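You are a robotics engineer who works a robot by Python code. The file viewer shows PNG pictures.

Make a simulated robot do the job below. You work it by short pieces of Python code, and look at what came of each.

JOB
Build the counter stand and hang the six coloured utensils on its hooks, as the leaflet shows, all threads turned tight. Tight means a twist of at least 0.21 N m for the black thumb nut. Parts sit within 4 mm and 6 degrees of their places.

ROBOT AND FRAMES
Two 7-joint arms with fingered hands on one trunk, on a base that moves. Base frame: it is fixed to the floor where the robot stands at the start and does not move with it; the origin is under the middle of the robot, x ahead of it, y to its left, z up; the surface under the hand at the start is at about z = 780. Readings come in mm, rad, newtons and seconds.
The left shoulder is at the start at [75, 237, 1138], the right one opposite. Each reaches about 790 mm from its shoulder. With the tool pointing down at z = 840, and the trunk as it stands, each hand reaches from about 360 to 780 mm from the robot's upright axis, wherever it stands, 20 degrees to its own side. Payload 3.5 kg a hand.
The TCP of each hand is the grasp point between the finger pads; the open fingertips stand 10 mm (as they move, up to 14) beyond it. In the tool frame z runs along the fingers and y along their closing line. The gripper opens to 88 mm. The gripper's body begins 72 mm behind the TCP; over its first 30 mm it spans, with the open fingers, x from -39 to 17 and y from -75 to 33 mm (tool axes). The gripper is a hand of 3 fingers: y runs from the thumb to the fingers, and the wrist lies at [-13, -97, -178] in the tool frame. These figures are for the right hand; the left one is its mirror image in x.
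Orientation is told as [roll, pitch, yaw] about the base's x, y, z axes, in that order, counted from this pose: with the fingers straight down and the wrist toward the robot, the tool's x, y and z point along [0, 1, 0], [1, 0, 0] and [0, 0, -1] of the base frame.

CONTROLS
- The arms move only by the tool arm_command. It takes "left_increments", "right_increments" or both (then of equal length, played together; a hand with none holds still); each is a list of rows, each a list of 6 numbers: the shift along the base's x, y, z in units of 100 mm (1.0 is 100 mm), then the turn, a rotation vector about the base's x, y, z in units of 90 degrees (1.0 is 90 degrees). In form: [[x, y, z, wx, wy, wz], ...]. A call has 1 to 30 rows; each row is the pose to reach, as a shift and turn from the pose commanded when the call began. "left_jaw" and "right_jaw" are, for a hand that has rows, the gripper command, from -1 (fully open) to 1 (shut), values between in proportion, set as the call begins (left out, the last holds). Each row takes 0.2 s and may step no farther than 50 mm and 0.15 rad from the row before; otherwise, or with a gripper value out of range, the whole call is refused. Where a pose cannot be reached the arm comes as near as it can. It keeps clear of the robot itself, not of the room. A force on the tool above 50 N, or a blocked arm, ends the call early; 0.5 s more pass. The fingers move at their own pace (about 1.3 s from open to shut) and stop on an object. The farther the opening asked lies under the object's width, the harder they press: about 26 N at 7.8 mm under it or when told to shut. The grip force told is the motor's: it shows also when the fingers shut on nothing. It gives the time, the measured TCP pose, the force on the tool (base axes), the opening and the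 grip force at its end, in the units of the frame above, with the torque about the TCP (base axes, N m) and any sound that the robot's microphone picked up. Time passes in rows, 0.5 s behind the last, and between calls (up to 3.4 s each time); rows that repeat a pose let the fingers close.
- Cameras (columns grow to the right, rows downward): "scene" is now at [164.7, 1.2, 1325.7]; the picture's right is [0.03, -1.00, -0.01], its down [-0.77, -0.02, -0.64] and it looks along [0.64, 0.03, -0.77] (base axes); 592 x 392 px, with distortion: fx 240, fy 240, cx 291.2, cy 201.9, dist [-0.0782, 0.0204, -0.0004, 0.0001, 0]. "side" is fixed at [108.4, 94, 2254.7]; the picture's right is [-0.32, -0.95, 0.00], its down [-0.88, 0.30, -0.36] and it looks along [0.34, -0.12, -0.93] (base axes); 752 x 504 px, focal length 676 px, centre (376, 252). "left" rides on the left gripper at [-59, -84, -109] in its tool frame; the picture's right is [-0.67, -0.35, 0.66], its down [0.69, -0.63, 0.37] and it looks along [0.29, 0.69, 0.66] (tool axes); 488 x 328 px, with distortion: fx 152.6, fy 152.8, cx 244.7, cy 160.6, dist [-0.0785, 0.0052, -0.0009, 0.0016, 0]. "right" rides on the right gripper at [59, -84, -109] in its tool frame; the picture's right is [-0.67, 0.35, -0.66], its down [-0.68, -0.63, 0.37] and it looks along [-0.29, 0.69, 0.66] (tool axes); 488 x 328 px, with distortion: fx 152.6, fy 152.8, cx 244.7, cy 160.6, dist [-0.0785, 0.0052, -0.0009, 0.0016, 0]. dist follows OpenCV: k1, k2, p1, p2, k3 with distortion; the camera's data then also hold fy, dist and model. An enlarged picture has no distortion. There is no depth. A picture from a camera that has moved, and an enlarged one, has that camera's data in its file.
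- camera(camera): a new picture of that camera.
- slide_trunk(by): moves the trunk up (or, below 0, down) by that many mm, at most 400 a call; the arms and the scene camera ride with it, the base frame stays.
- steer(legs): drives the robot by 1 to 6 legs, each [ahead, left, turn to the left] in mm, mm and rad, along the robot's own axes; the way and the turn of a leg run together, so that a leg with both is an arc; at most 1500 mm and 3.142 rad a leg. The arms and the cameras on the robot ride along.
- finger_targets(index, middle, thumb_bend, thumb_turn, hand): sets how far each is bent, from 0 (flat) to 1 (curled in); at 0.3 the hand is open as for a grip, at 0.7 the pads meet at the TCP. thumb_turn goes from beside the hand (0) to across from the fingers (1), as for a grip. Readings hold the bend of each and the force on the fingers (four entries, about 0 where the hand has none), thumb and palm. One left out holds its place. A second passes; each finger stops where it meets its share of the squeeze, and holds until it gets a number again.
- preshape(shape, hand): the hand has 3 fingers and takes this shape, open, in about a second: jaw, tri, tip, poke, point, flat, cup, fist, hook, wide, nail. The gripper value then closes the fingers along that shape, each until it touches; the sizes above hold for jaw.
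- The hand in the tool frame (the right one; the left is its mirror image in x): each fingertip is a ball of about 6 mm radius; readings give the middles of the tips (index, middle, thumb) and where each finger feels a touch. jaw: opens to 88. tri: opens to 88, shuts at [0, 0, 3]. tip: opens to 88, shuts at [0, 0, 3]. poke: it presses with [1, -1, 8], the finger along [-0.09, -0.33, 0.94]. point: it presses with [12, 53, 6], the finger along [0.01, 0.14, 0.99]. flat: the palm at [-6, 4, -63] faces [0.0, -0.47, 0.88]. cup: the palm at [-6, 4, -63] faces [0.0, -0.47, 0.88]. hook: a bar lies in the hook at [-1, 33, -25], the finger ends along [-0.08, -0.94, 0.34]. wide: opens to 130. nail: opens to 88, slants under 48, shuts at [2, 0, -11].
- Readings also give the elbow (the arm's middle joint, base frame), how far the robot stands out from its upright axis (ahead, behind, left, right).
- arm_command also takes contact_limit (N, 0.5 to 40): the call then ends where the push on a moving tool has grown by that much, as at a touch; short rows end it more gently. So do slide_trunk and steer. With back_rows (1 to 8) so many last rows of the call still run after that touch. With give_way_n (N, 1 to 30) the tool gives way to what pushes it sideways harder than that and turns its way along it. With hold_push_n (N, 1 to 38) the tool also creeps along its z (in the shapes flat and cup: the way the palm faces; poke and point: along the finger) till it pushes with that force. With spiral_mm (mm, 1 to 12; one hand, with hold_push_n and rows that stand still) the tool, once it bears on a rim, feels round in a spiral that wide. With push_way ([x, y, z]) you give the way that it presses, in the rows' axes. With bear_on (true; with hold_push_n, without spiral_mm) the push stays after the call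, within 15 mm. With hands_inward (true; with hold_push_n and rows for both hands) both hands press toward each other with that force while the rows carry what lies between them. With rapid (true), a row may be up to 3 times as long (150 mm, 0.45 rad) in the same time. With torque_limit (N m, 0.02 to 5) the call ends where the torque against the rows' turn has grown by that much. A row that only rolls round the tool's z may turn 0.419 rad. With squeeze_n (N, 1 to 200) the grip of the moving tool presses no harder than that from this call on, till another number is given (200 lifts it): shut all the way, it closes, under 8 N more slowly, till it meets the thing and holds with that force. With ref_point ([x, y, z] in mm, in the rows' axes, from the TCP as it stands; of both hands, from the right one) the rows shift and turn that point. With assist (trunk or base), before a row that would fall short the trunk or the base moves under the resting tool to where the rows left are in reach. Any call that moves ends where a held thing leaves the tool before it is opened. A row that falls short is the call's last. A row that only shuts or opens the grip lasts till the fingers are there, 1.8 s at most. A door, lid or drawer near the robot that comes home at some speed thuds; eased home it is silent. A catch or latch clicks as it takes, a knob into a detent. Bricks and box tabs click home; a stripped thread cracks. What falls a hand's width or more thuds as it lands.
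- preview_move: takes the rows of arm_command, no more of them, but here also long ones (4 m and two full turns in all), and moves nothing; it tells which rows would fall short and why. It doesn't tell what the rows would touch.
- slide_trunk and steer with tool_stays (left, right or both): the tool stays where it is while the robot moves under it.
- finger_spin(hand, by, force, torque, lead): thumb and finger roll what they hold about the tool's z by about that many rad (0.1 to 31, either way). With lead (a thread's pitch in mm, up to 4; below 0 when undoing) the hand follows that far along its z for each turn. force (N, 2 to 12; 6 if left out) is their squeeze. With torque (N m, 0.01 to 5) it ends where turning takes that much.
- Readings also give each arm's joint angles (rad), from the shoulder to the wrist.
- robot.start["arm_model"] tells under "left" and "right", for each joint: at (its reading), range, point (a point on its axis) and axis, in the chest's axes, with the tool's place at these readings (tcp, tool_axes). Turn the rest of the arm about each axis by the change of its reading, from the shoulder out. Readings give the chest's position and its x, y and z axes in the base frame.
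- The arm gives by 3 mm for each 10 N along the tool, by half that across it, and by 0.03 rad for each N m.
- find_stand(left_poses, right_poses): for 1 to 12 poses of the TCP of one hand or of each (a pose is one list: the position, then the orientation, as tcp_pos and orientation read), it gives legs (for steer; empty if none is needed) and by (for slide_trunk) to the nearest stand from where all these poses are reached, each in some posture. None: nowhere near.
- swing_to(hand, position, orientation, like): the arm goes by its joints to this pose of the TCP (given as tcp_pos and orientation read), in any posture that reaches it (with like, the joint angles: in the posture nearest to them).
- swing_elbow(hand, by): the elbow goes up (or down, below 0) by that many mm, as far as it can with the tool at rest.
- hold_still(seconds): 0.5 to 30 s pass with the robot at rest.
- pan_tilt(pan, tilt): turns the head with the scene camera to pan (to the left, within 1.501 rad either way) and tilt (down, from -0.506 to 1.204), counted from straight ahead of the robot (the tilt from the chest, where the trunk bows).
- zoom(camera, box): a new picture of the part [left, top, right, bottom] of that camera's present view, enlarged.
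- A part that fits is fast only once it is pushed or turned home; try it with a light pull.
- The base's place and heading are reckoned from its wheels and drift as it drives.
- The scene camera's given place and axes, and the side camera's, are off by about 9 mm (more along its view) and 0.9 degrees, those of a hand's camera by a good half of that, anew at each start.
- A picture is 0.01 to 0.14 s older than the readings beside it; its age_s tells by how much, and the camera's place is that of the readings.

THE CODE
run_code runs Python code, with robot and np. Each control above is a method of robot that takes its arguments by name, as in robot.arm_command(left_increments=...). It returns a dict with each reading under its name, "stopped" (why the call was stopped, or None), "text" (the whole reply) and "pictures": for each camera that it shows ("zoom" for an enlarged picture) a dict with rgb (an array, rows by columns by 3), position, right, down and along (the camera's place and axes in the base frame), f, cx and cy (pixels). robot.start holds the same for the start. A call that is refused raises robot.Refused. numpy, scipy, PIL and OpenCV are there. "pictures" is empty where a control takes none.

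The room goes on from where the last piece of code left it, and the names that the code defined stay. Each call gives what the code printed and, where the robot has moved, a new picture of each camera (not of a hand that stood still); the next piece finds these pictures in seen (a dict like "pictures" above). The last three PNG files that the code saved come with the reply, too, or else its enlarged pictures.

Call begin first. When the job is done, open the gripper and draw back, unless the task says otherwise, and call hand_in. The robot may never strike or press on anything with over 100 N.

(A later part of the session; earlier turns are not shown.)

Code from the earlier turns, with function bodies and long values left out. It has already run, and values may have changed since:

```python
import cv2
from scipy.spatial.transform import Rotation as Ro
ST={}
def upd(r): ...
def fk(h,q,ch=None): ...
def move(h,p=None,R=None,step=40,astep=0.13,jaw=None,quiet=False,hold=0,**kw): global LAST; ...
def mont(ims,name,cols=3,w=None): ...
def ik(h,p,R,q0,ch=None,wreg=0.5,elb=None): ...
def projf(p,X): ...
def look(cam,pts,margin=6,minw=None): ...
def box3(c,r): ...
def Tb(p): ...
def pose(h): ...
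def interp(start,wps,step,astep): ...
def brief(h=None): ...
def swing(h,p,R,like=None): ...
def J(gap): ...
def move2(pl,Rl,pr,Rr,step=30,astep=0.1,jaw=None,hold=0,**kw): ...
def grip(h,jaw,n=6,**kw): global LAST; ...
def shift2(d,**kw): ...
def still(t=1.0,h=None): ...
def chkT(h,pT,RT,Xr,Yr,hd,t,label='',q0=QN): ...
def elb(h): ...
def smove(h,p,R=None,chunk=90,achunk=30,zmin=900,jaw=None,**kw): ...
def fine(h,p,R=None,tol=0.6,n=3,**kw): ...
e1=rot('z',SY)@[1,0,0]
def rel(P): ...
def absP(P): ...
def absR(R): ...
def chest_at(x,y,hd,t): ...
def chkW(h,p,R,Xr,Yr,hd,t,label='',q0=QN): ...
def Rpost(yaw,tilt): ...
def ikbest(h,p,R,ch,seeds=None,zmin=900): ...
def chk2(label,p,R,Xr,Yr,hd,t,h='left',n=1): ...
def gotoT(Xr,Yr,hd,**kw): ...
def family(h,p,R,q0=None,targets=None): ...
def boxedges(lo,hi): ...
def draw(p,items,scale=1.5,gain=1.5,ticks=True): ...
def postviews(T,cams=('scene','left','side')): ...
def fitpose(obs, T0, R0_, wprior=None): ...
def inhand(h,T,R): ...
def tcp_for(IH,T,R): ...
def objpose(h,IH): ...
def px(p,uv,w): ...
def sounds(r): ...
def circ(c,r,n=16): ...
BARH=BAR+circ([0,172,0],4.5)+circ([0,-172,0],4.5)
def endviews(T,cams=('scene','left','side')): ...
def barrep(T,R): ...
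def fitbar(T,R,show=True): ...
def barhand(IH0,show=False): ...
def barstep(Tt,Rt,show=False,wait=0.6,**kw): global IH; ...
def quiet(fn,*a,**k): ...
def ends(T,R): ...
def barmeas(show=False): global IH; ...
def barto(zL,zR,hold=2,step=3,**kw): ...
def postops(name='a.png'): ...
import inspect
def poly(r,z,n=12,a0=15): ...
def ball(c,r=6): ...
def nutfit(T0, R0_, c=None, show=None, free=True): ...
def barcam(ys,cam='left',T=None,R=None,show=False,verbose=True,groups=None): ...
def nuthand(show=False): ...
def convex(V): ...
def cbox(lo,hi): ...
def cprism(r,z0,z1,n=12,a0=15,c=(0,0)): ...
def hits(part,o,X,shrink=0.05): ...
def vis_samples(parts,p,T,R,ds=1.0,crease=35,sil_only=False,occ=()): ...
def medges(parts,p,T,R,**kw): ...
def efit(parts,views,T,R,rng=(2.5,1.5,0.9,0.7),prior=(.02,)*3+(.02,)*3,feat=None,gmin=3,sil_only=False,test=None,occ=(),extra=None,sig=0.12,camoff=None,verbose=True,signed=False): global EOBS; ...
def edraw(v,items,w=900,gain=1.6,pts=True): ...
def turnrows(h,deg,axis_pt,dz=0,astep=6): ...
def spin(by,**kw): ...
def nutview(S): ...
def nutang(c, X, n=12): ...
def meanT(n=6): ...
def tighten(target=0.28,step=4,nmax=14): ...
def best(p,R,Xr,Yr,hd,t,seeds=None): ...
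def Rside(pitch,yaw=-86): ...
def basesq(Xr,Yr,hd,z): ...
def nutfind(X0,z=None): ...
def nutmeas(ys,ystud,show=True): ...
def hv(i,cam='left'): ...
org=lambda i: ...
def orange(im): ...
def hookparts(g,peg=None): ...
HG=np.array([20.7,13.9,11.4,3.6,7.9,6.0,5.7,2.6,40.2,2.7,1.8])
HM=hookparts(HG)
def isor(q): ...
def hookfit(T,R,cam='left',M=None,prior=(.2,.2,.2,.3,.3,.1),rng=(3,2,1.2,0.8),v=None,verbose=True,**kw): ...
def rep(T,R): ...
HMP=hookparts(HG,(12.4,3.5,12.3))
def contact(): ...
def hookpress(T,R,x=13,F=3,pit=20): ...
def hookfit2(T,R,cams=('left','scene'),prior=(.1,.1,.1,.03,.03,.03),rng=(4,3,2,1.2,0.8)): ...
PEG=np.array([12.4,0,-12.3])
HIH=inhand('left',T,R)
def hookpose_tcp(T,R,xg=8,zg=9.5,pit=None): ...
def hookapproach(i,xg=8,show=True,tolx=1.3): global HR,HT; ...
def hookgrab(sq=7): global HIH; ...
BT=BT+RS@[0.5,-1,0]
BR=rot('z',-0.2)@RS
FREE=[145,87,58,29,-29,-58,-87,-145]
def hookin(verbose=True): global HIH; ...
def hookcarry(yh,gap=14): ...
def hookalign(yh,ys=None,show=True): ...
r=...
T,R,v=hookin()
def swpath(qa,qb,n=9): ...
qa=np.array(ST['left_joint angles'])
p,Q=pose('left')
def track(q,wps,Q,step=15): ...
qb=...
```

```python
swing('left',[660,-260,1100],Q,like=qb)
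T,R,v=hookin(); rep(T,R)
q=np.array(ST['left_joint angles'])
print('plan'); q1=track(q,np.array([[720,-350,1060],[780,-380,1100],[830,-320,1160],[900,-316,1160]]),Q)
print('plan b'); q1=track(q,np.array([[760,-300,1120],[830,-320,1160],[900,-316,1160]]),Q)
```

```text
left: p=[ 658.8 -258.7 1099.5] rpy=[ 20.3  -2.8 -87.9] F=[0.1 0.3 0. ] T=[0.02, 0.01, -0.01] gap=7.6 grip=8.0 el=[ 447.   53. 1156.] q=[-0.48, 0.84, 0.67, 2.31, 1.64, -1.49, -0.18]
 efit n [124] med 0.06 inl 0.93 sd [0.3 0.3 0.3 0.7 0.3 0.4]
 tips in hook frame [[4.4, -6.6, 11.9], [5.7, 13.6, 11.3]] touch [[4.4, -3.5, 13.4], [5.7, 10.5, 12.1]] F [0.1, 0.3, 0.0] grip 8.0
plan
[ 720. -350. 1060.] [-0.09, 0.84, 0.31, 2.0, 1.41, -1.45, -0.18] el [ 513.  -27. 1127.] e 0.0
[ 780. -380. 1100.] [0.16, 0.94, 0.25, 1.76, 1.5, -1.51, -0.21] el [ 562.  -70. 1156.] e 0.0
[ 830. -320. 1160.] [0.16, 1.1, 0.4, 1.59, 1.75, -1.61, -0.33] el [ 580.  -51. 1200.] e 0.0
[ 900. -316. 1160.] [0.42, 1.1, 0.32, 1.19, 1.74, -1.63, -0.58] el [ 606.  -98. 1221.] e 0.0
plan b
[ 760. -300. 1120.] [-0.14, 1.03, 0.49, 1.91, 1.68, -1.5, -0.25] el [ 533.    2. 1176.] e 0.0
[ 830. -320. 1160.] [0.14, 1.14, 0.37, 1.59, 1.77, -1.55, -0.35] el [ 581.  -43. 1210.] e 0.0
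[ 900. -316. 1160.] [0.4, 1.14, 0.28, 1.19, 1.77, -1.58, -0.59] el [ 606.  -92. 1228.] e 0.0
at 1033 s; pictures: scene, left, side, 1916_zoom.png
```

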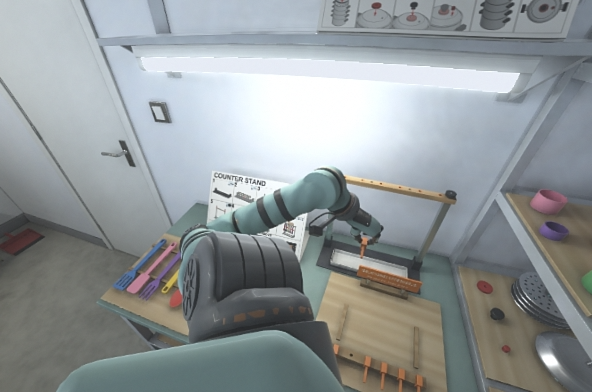

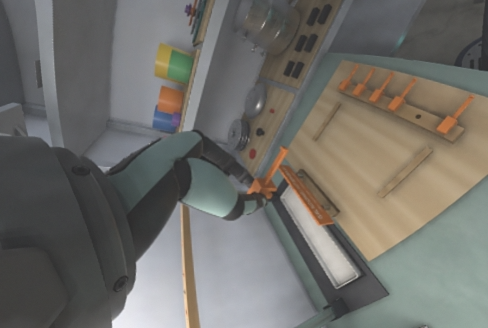

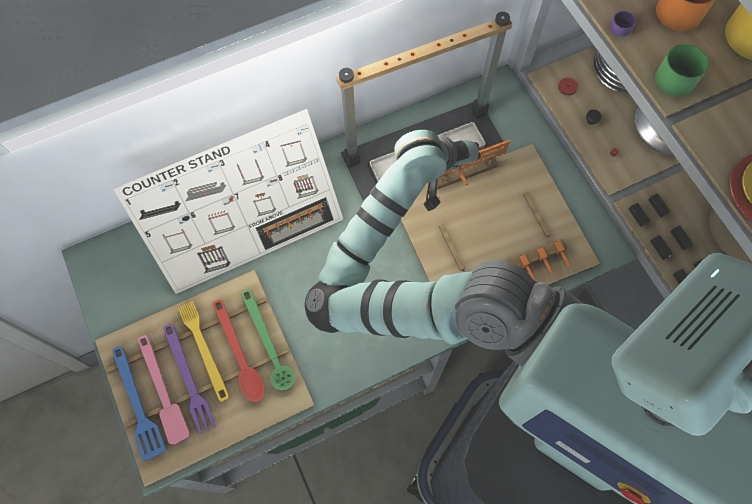

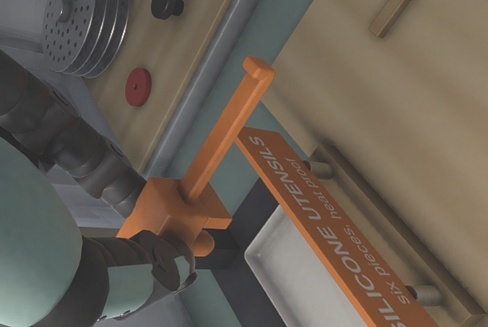

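```python
def smove(h,p,R=None,chunk=70,achunk=25,zmin=900,jaw=None,**kw):
    p=np.array(p,float); R=pose(h)[1] if R is None else R
    seq=interp(pose(h),[(p,R)],chunk,np.radians(achunk))
    for (pi,Ri) in seq:
        r=move(h,pi,Ri,quiet=True,jaw=jaw,**kw)
        e=elb(h); eT=Tb(e); q=ST[h+'_joint angles']
        if r['stopped']: break
        if np.linalg.norm(pose(h)[0]-pi)>12: print('SHORT',pose(h)[0],pi); r=dict(r); r['stopped']='short'; break
        if e[2]<zmin and eT[0]>280:
            upd(robot.swing_elbow(hand=h,by=float(zmin+30-e[2]))); print('elbow raised',e.round(),elb(h).round())
        if q[1]>1.12 and q[0]<0.25 and e[2]>zmin+120:
            upd(robot.swing_elbow(hand=h,by=-50.)); print('elbow lowered',e.round(),elb(h).round(),np.round(ST[h+'_joint angles'][:2],2))
        if ST[h+'_joint angles'][1]>1.5 and ST[h+'_joint angles'][0]<0: print('SHOULDER BRANCH'); r=dict(r); r['stopped']='branch'; break
        if Tb(elb(h))[1]<-615: print('ELBOW NEAR SHELF',Tb(elb(h))); r=dict(r); r['stopped']='elbow'; break
    brief(h); return r
def rebase(v,T,R):
    G=BR@R.T; q=dict(v); q['position']=BT+G@(v['position']-T)
    for k in('right','down','along'): q[k]=G@v[k]
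    return q,G
def hookalign(yh,ys=None,ys2=None,show=True,M=None):
    global HIH
    T,R=objpose('left',HIH); H=BT+BR@[0,yh,0]
    v=look('left',[T+R@[x,y,z] for x in(-48,25) for y in(-10,10) for z in(-18,14)],4)
    ys=ys or [y for y in FREE if yh+5<y<yh+125]
    Tb_,Rb,V=barcam(ys); v1,G=rebase(v,Tb_,Rb); T=BT+G@(T-Tb_); R=G@R
    T,R,_=hookfit(T,R,v=v1,prior=(.3,.3,.3,.1,.1,.1),verbose=False); d1=BR.T@(T+R@PEG-H)
    ys2=ys2 or [y for y in FREE if 20<abs(y-yh)<125]
    Ts,Rs,V2=barcam(ys2,cam='scene'); v2,_=rebase(look('scene',box3(T,30)),Ts,Rs)
    T,R=efit(HMP if (T+R@PEG)[2]>BT[2]+1 else HM,[v1,v2],T,R,feat=orange,signed=True,sil_only=True,gmin=2,prior=(.3,.3,.3,.1,.1,.1),rng=(2.5,1.5,1,0.8),test=isor)
    HIH=inhand('left',Tb_+G.T@(T-BT),G.T@R)
    d=BR.T@(T+R@PEG-H); ang=np.degrees(Ro.from_matrix(BR.T@R).as_rotvec())
    print('peg tip - hole',d,'(hand cam alone',d1,') hook rot',ang,'F',ST['left_wrist_force'],'grip',ST['left_grip_force'])
    if show:
        it=[(HMP,T,R,(0,255,0)),(BARH+circ([0,yh,0],3.75),BT,BR,(255,0,0))]
        mont([edraw(v1,it),edraw(v2,it)],'a.png',2)
    return d,ang,T,R
def hookcorr(out,gap,gain=0.85,rotate=True,**kw):
    d,ang,T,R=out; p,Q=pose('left'); piv=p+Q@(HIH[0]+HIH[1]@PEG)
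    D=Ro.from_rotvec(-np.radians(BR@ang)*(0.8 if rotate else 0)).as_matrix()
    return move('left',piv+D@(p-piv)+BR@[-gain*d[0],-gain*d[1],gap-d[2]],D@Q,step=kw.pop('step',4),astep=0.04,contact_limit=kw.pop('contact_limit',3),quiet=True,**kw)
tp,Qt=tcp_for(HIH,BT+BR@[-12.4,-29,12.3+12],BR)
smove('left',[740,-340,1080],Qt); smove('left',tp+[-60,0,0],Qt)
move('left',tp,Qt,step=15,contact_limit=4)
out=hookalign(-29)
```

```text
left: p=[ 740.1 -338.4 1080.9] rpy=[ 19.1  -5.3 -89.5] F=[-0.2  1.2  0. ] T=[0.01, 0.0, -0.03] gap=8.4 grip=8.5 el=[ 521.  -23. 1138.] q=[-0.09, 0.89, 0.4, 1.93, 1.56, -1.44, -0.28]
elbow lowered [ 581.  -48. 1208.] [ 577. -105. 1160.] [0.3 0.9]
left: p=[ 836.  -314.9 1163. ] rpy=[ 18.6  -5.4 -88.9] F=[ 1.2  0.  -0.3] T=[0.01, 0.0, 0.0] gap=8.4 grip=7.8 el=[ 577. -105. 1160.] q=[0.3, 0.88, 0.62, 1.54, 1.74, -1.96, -0.33]
left: p=[ 896.7 -317.4 1162.9] rpy=[ 18.9  -5.  -89. ] F=[ 0.2 -0.1 -0.5] T=[0.0, -0.03, -0.02] gap=8.3 grip=8.2 el=[ 606. -140. 1192.] q=[0.5, 0.94, 0.58, 1.19, 1.64, -1.89, -0.56]
barcam left [np.float64(87.0), np.float64(58.0), np.float64(29.0)] rms 0.07 dT [0.6 1.3 1.2] drot [-0.  -0.   0.3]
barcam scene [np.float64(87.0), np.float64(58.0), np.float64(29.0), np.float64(-58.0), np.float64(-87.0), np.float64(-145.0)] rms 0.07 dT [ 0.7 -0.3  1. ] drot [0.1 0.  0.1]
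 efit n [135, 28] med 0.09 inl 0.83 sd [0.1 0.1 0.1 0.6 0.3 0.3]
peg tip - hole [-0.1 -3.2 11.5] (hand cam alone [-0.4 -2.5 11.8] ) hook rot [-0.8 -1.4 -2.7] F [0.2, -0.1, -0.5] grip 8.2
at 1042 s; pictures: scene, left, side, a.png
```

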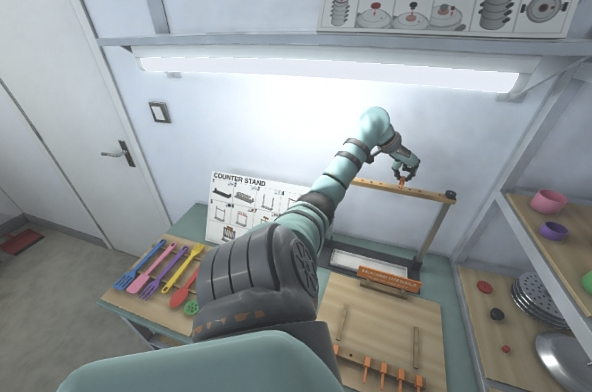

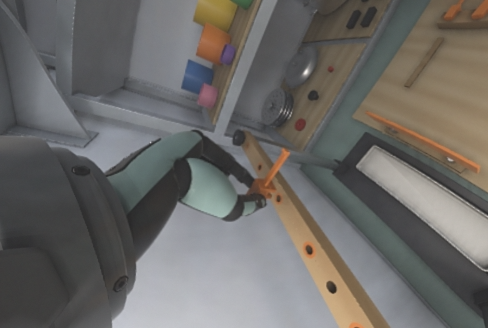

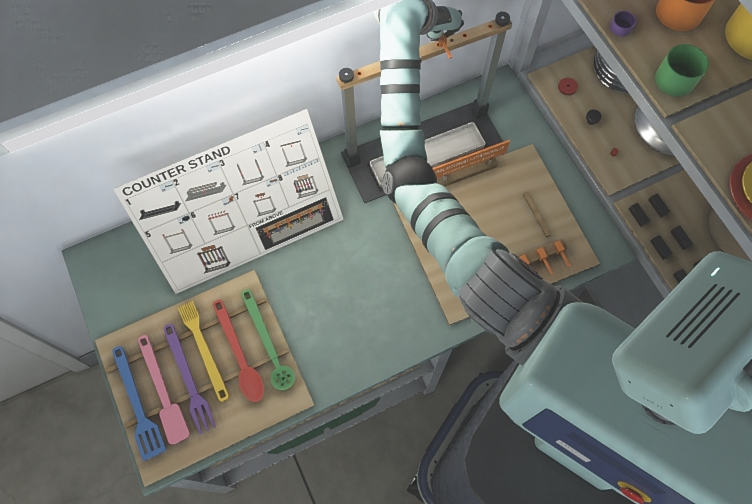

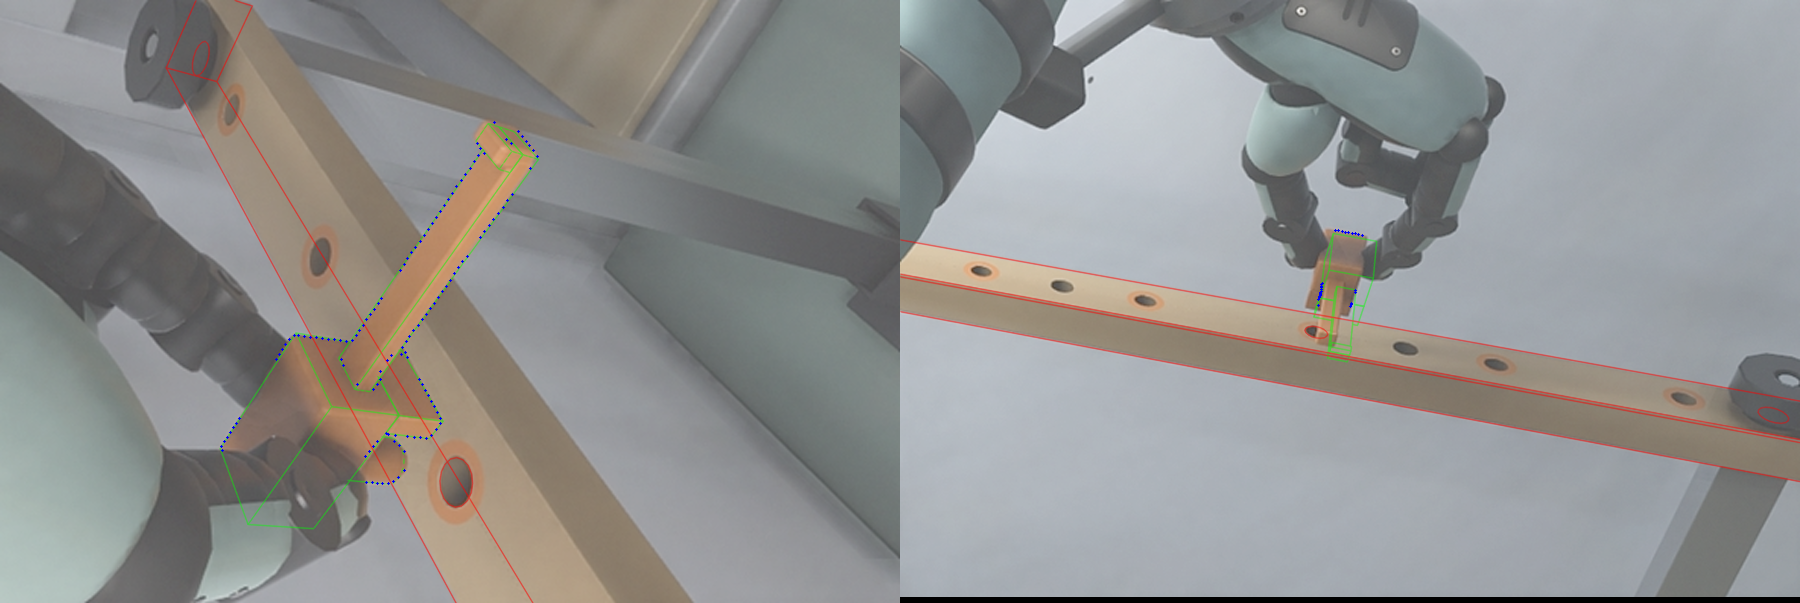

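```python
src=inspect.getsource(efit)
src=src.replace("verbose=True,signed=False):","verbose=True,signed=False,dil=0.0):")
src=src.replace("out=[((projf(v,Tn+P@Rn.T)-U)*n).sum(1)/sc/sig/np.sqrt(3) for v,P,U,n,sc in obs if len(P)]","out=[(((projf(v,Tn+P@Rn.T)-U)*n).sum(1)/sc+dil*x[6+k])/sig/np.sqrt(3) for k,(v,P,U,n,sc) in enumerate(obs) if len(P)]+[x[6:]]")
src=src.replace("s_=least_squares(fun,np.zeros(6),loss='cauchy',f_scale=max(1,rg/0.7)); T=T+s_.x[:3]; R=Ro.from_rotvec(s_.x[3:]/100).as_matrix()@R","s_=least_squares(fun,np.zeros(6+len(obs)),loss='cauchy',f_scale=max(1,rg/0.7)); T=T+s_.x[:3]; R=Ro.from_rotvec(s_.x[3:6]/100).as_matrix()@R")
src=src.replace("sd=np.sqrt(np.diag(np.linalg.inv(s_.jac.T@s_.jac)))*","sd=np.sqrt(np.diag(np.linalg.inv(s_.jac.T@s_.jac)))[:6]*").replace("'sd',np.round(sd,1))","'sd',np.round(sd,1),'dil',np.round(dil*s_.x[6:],2))")
exec(src); EFIT_SRC=src
def rmask(parts,v,T,R):
    m=np.zeros(v['rgb'].shape[:2],np.uint8)
    for pt in parts:
        uv=projf(v,T+pt['V']@R.T); cv2.fillConvexPoly(m,np.round(cv2.convexHull(uv.astype(np.float32))[:,0]*8).astype(np.int32),1,8,3)
    return m.astype(bool)
def raysearch(parts,v1,v2,T,R,feat=orange,th=45,span=8):
    f=np.clip((cv2.GaussianBlur(feat(np.asarray(v2['rgb']).astype(np.float32)),(0,0),1)-th)/15,-1,1)
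    u=T-v1['position']; u/=np.linalg.norm(u); S=np.arange(-span,span+.1,0.5); sc=[f[rmask(parts,v2,T+s*u,R)].sum() for s in S]
    return T+S[int(np.argmax(sc))]*u,S[int(np.argmax(sc))]
def hookalign(yh,ys=None,ys2=None,show=True,M=None):
    global HIH
    T,R=objpose('left',HIH); H=BT+BR@[0,yh,0]
    v=look('left',[T+R@[x,y,z] for x in(-48,25) for y in(-10,10) for z in(-18,14)],4)
    ys=ys or [y for y in FREE if yh+5<y<yh+125]
    Tb_,Rb,V=barcam(ys,verbose=False); v1,G=rebase(v,Tb_,Rb); T=BT+G@(T-Tb_); R=G@R
    T,R,_=hookfit(T,R,v=v1,prior=(.3,.3,.3,.1,.1,.1),verbose=False,dil=0.4); d1=BR.T@(T+R@PEG-H)
    ys2=ys2 or [y for y in FREE if 20<abs(y-yh)<125]
    Ts,Rs,V2=barcam(ys2,cam='scene',verbose=False); v2,_=rebase(look('scene',box3(T,30)),Ts,Rs)
    M=HMP if (T+R@PEG)[2]>BT[2]+1 else HM
    T,s=raysearch(M,v1,v2,T,R)
    T,R=efit(M,[v1,v2],T,R,feat=orange,signed=True,sil_only=True,gmin=2,prior=(.3,.3,.3,.1,.1,.1),rng=(1.5,1,0.8),test=isor,dil=0.4)
    HIH=inhand('left',Tb_+G.T@(T-BT),G.T@R)
    d=BR.T@(T+R@PEG-H); ang=np.degrees(Ro.from_matrix(BR.T@R).as_rotvec())
    print('peg tip - hole',d,'(hand cam alone',d1,s,') hook rot',ang,'bar',BR.T@(Tb_-BT),BR.T@(Ts-BT),'F',ST['left_wrist_force'],'grip',ST['left_grip_force'])
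    if show:
        it=[(HMP,T,R,(0,255,0)),(BARH+circ([0,yh,0],3.75),BT,BR,(255,0,0))]
        c=projf(v2,T)[0].astype(int); im2=edraw(v2,it,w=1776)[max(0,c[1]*3-300):c[1]*3+300,max(0,c[0]*3-450):c[0]*3+450]
        mont([edraw(v1,it),im2],'a.png',2)
    return d,ang,T,R
out=hookalign(-29)
```

```text
efit n [107, 122] med 0.12 inl 0.73 sd [0.1 0.  0.1 0.3 0.2 0.1] dil [-0.2 -0.3]
peg tip - hole [-3.7  0.7 15.1] (hand cam alone [-1.7 -1.5 12.9] -5.0 ) hook rot [-0.7 -0.1 -4.1] bar [0.5 1.3 1.2] [ 0.7 -0.3  1. ] F [0.2, -0.1, -0.5] grip 8.2
at 1042 s; pictures: a.png
```

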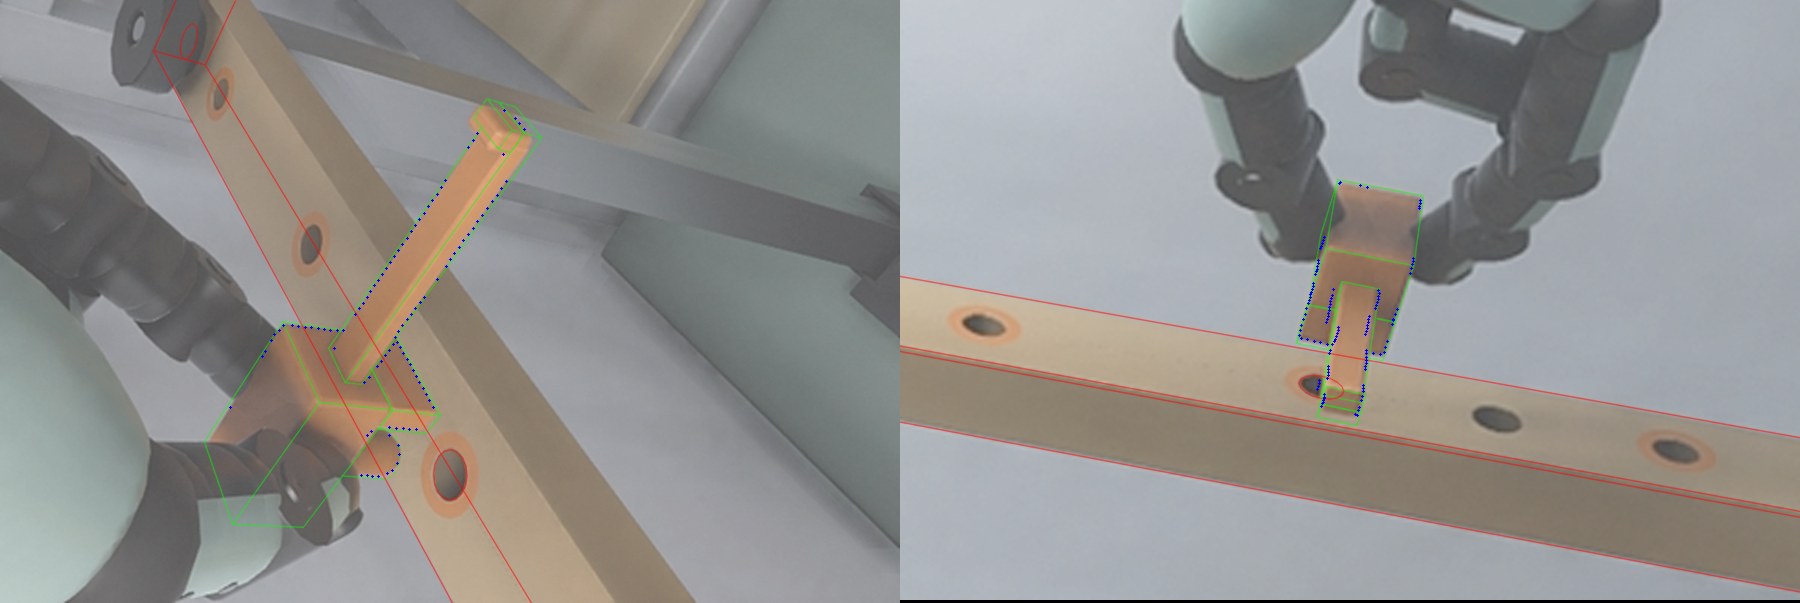

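```python
d,ang,T,R=out
v=look('left',[T+R@[x,y,z] for x in(-48,25) for y in(-10,10) for z in(-18,14)],4)
Tb_,Rb,V=barcam([87,58,29,-29,-87,-145],groups=[[87,58,29],[-29,-87,-145]]); v1,G=rebase(v,Tb_,Rb)
Ts,Rs,V2=barcam([87,58,29,-58,-87,-145],cam='scene'); v2,_=rebase(look('scene',box3(T,30)),Ts,Rs)
Tk,Rk,V3=barcam([145,87,-58,-87,-145],cam='side',groups=[[145,87],[-58,-87,-145]]); v3,_=rebase(look('side',box3(T,30)),Tk,Rk)
res={}
for s in (1,0.99,0.98,0.97,0.96,0.95):
    M=hookparts(HG*s,(12.4*s,3.5*s,12.3*s))
    T1,R1=efit(M,[v1,v2,v3],T,R,feat=orange,signed=True,sil_only=True,gmin=2,prior=(.3,.3,.3,.1,.1,.1),rng=(1.5,1,0.8),test=isor,dil=0.4)
    print(s,BR.T@(T1+R1@PEG*s-BT-BR@[0,-29,0]),np.degrees(Ro.from_matrix(BR.T@R1).as_rotvec())); res[s]=(M,T1,R1)
M,T1,R1=res[0.97]
def crop(v,it,X,k=3,hw=(450,300)):
    c=projf(v,X)[0].astype(int); im=edraw(v,it,w=v['rgb'].shape[1]*k,pts=False); return im[max(0,c[1]*k-hw[1]):c[1]*k+hw[1],max(0,c[0]*k-hw[0]):c[0]*k+hw[0]]
it=[(M,T1,R1,(0,255,0)),(BARH+circ([0,-29,0],3.75),BT,BR,(255,0,0))]
mont([edraw(v1,it,pts=False),crop(v2,it,T1),crop(v3,it,T1)],'a.png',2)
```

```text
barcam left [np.float64(87.0), np.float64(58.0), np.float64(29.0), np.float64(-29.0), np.float64(-87.0), np.float64(-145.0)] rms 0.06 dT [0.6 1.3 1.2] drot [-0.1 -0.   0.2]
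barcam scene [np.float64(87.0), np.float64(58.0), np.float64(29.0), np.float64(-58.0), np.float64(-87.0), np.float64(-145.0)] rms 0.06 dT [ 0.7 -0.3  1. ] drot [0.1 0.  0.1]
barcam side [np.float64(145.0), np.float64(-58.0), np.float64(-87.0), np.float64(-145.0)] rms 0.04 dT [0.7 0.1 0.4] drot [ 0. -0. -0.]
 efit n [126, 127, 107] med 0.12 inl 0.77 sd [0.1 0.  0.1 0.3 0.1 0.1] dil [-0.2 -0.3 -0.1]
1 [-3.6  0.6 14.9] [-0.9  0.4 -4.1]
 efit n [128, 119, 106] med 0.11 inl 0.81 sd [0.1 0.  0.1 0.3 0.1 0.1] dil [-0.2 -0.2 -0.1]
0.99 [-3.8  0.7 15.2] [-0.9  0.3 -4.1]
 efit n [121, 124, 103] med 0.11 inl 0.81 sd [0.1 0.  0.1 0.3 0.2 0.1] dil [-0.1 -0.1 -0.1]
0.98 [-4.   0.8 15.4] [-0.6  0.1 -4.1]
 efit n [118, 133, 112] med 0.11 inl 0.79 sd [0.1 0.  0.1 0.3 0.1 0.1] dil [-0.1 -0.1 -0. ]
0.97 [-4.2  0.9 15.5] [-0.2  0.2 -4.1]
 efit n [124, 135, 107] med 0.11 inl 0.78 sd [0.1 0.  0.1 0.3 0.1 0.1] dil [-0.1 -0.1  0. ]
0.96 [-4.4  1.  15.9] [-0.1 -0.1 -4. ]
 efit n [128, 131, 110] med 0.12 inl 0.77 sd [0.1 0.  0.1 0.3 0.1 0.1] dil [-0.  -0.1  0.1]
0.95 [-4.6  1.2 16.2] [ 0.2 -0.4 -3.9]
at 1042 s; pictures: a.png
```

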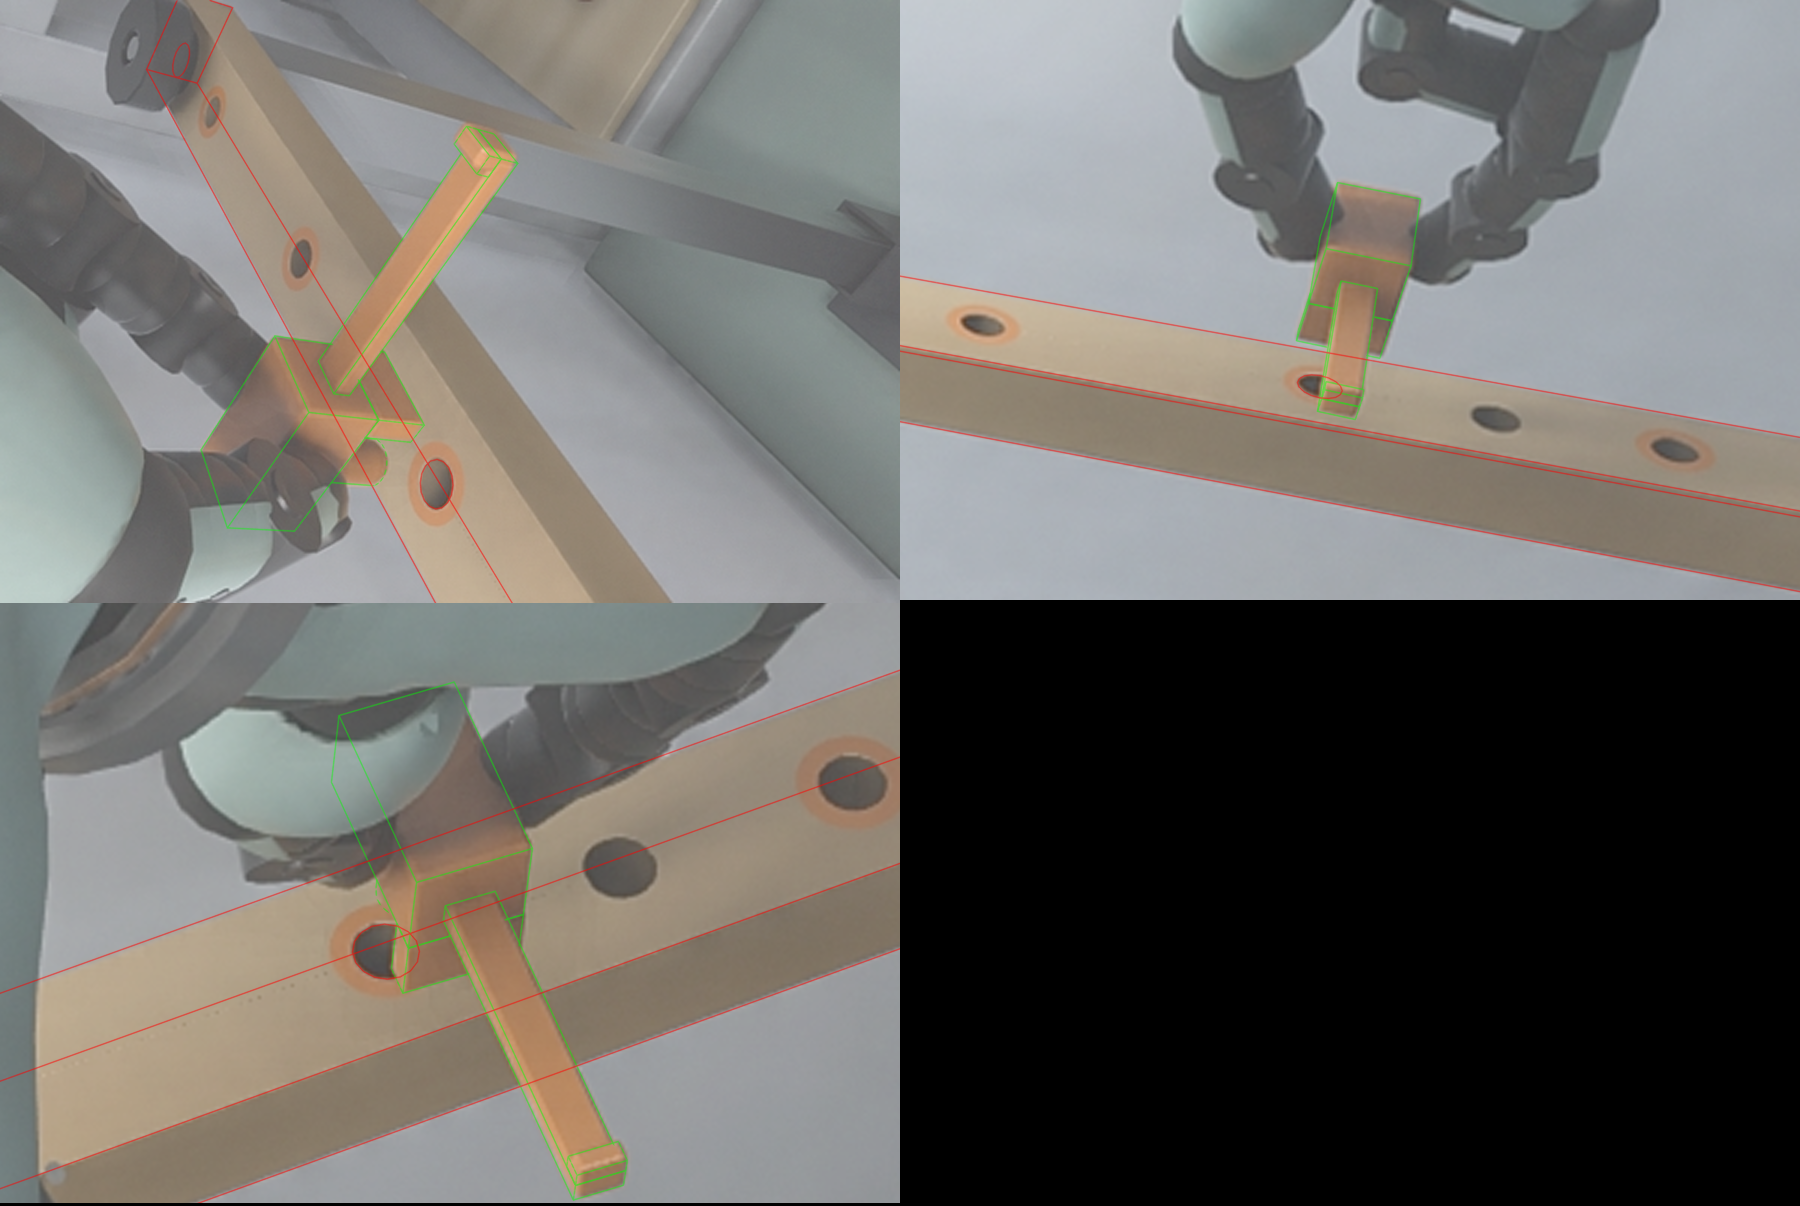

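```python
HG=np.array([20.3,13.7,11.3,3.55,7.8,5.9,5.6,2.55,38.8,2.6,1.8]); HM=hookparts(HG); HMP=hookparts(HG,(12.2,3.45,12.0)); PEG=np.array([12.2,0,-12.0])
out=hookalign(-29,show=False)
hookcorr(out,5,gain=1); out=hookalign(-29,show=False)
hookcorr(out,2.5); out=hookalign(-29)
```

```text
efit n [118, 120] med 0.11 inl 0.82 sd [0.1 0.  0.1 0.3 0.1 0.1] dil [-0.2 -0.2]
peg tip - hole [-3.9  0.8 15.4] (hand cam alone [-4.2  1.2 16. ] 0.0 ) hook rot [-0.6 -0.1 -4. ] bar [0.6 1.3 1.2] [ 0.7 -0.3  1. ] F [0.2, -0.1, -0.5] grip 8.2
 efit n [126, 127] med 0.10 inl 0.71 sd [0.1 0.  0.1 0.3 0.1 0.1] dil [-0.1 -0.1]
peg tip - hole [-1.5  2.2  5.5] (hand cam alone [-2.2  3.5  6.3] 1.5 ) hook rot [-1.2  0.1  1. ] bar [0.8 1.3 0.8] [ 1.3 -0.2  0.4] F [-0.8, 0.1, -0.1] grip 8.0
 efit n [105, 117] med 0.13 inl 0.71 sd [0.1 0.1 0.1 0.4 0.2 0.1] dil [-0.1  0.1]
peg tip - hole [-0.  -0.3  2.1] (hand cam alone [0.  0.6 2.4] 0.5 ) hook rot [-0.4  0.1  0.6] bar [0.9 0.4 1.8] [ 0.8 -0.4  0.9] F [-0.5, 1.1, -0.4] grip 8.1
at 1044 s; pictures: scene, left, side, a.png
```

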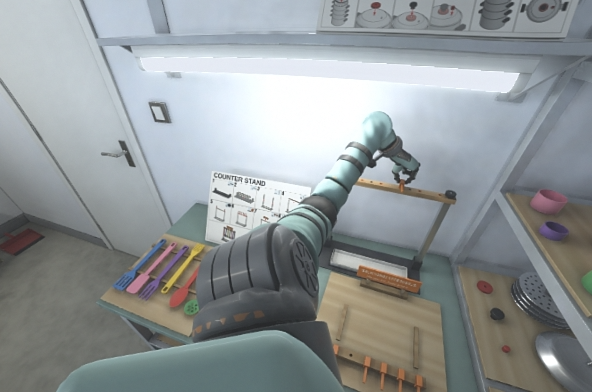

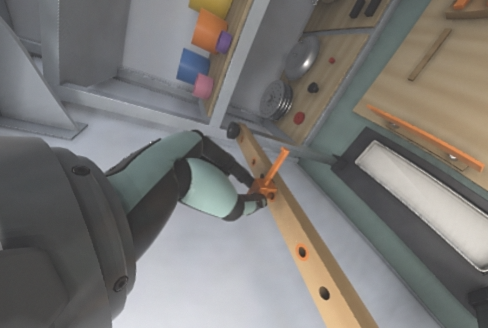

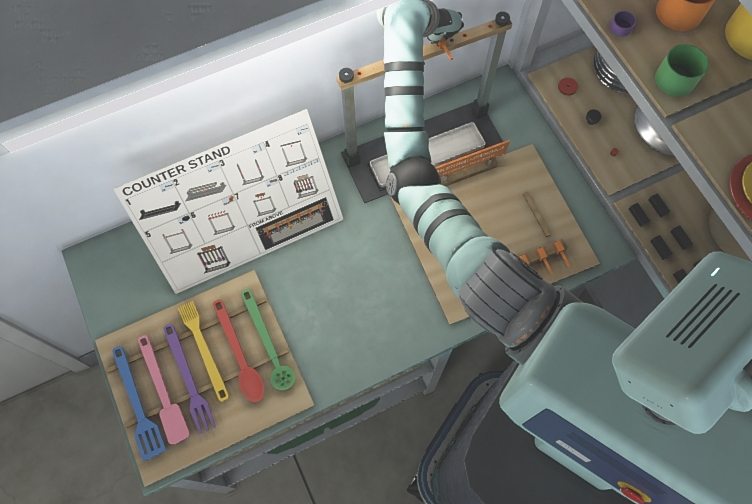

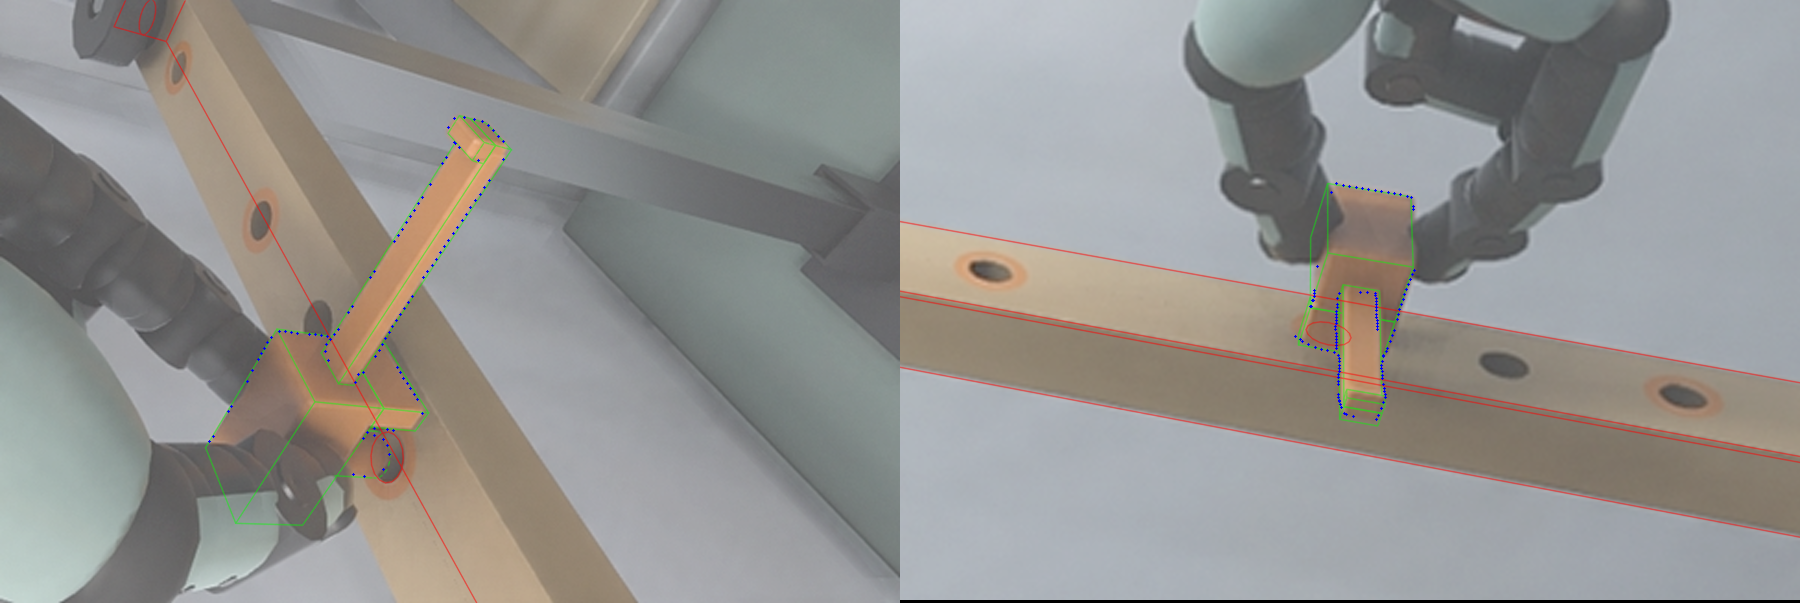

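```python
hookcorr(out,-3,gain=0,rotate=False,step=1.2,contact_limit=2.5); brief('left'); out=hookalign(-29)
```

```text
left: p=[ 901.7 -319.  1145.2] rpy=[ 18.9  -3.9 -86.6] F=[ 0.4  0.5 -0.2] T=[-0.02, -0.02, 0.0] gap=8.3 grip=8.5 el=[ 598. -144. 1186.] q=[0.5, 0.9, 0.58, 1.19, 1.56, -1.85, -0.57]
 efit n [104, 111] med 0.10 inl 0.74 sd [0.1 0.1 0.1 0.4 0.2 0.1] dil [-0.1  0.1]
peg tip - hole [-1.1  0.5 -1.7] (hand cam alone [-0.6  0.7 -1.6] -0.5 ) hook rot [-0.7  0.1  0.7] bar [0.8 1.1 0.8] [ 0.7 -0.4  0.9] F [0.4, 0.5, -0.2] grip 8.5
at 1046 s; pictures: scene, left, side, a.png
```

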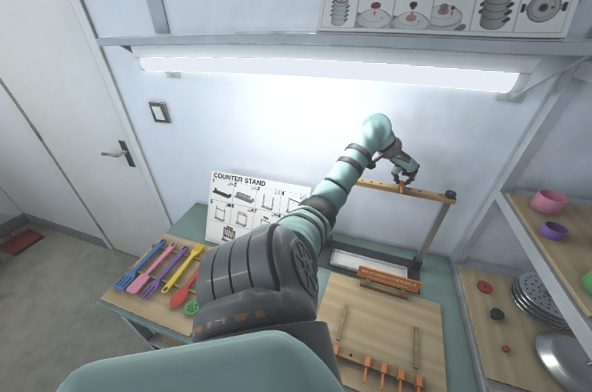

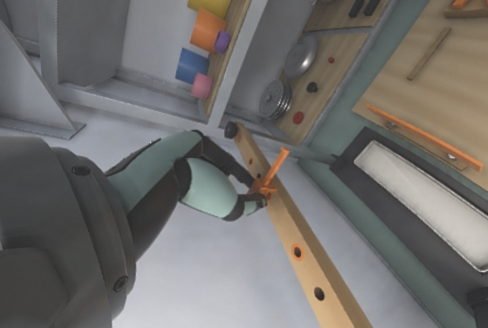

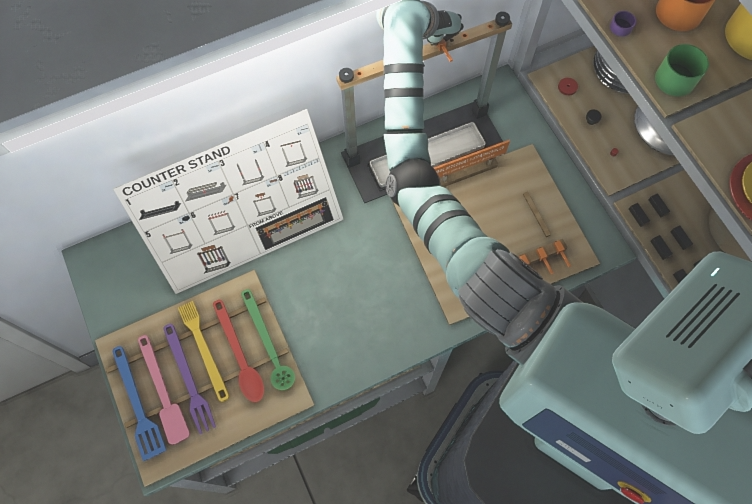

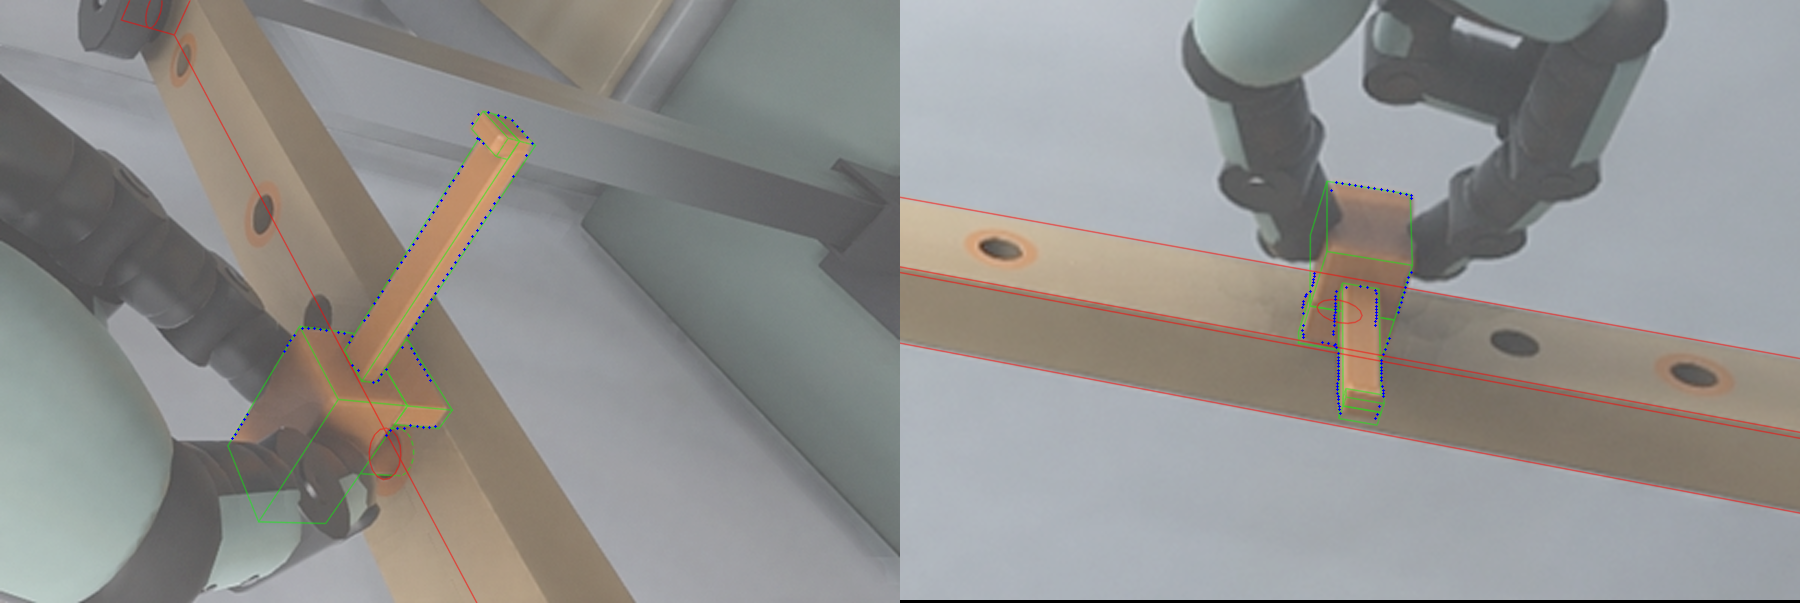

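```python
hookcorr(out,-7,gain=0.3,rotate=False,step=1.2,contact_limit=3); brief('left'); out=hookalign(-29,show=False)
if not ST['stopped']:
    hookcorr(out,-13.5,gain=0,rotate=False,step=1.2,contact_limit=3); brief('left'); sounds(LAST)
out=hookalign(-29)
```

```text
left: p=[ 901.4 -317.9 1140.6] rpy=[ 18.9  -3.9 -86.6] F=[ 0.2  0.  -0.1] T=[-0.02, 0.03, -0.02] gap=8.3 grip=7.7 el=[ 597. -143. 1187.] q=[0.5, 0.9, 0.58, 1.18, 1.55, -1.84, -0.59]
 efit n [113, 125] med 0.09 inl 0.75 sd [0.1 0.  0.1 0.4 0.1 0.1] dil [-0.1  0.1]
peg tip - hole [-0.2  0.5 -7.1] (hand cam alone [-0.3  1.  -6.7] 0.0 ) hook rot [-0.7  0.8  0.7] bar [-0.4  0.8  0.8] [ 1.1 -0.3  0.9] F [0.2, 0.0, -0.1] grip 7.7
STOPPED stopped in row 6 (left hand): the force on the tool changed by as much as was asked; the commanded pose now lies on the row's line, as far along as the tool got
left: p=[ 902.1 -319.4 1136. ] rpy=[ 18.9  -3.8 -86.6] F=[-1.2 -1.1  1.4] T=[0.03, 0.03, 0.0] gap=8.3 grip=7.9 el=[ 598. -148. 1183.] q=[0.49, 0.89, 0.58, 1.18, 1.54, -1.83, -0.6]
STOPPED: stopped in row 6 (left hand): the force on the tool changed by as much as was asked; the commanded pose now lies on the row's line, as far along as the tool got
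 efit n [116, 117] med 0.10 inl 0.70 sd [0.1 0.1 0.1 0.4 0.1 0.1] dil [-0.1  0. ]
peg tip - hole [  0.1   0.1 -11.7] (hand cam alone [ -0.5   1.  -10.9] 1.0 ) hook rot [ 0.5 -1.3  0.5] bar [ 0.8  0.7 -0.5] [ 1.  -0.3  0.9] F [-1.2, -1.1, 1.4] grip 7.9
at 1049 s; pictures: scene, left, side, a.png
```

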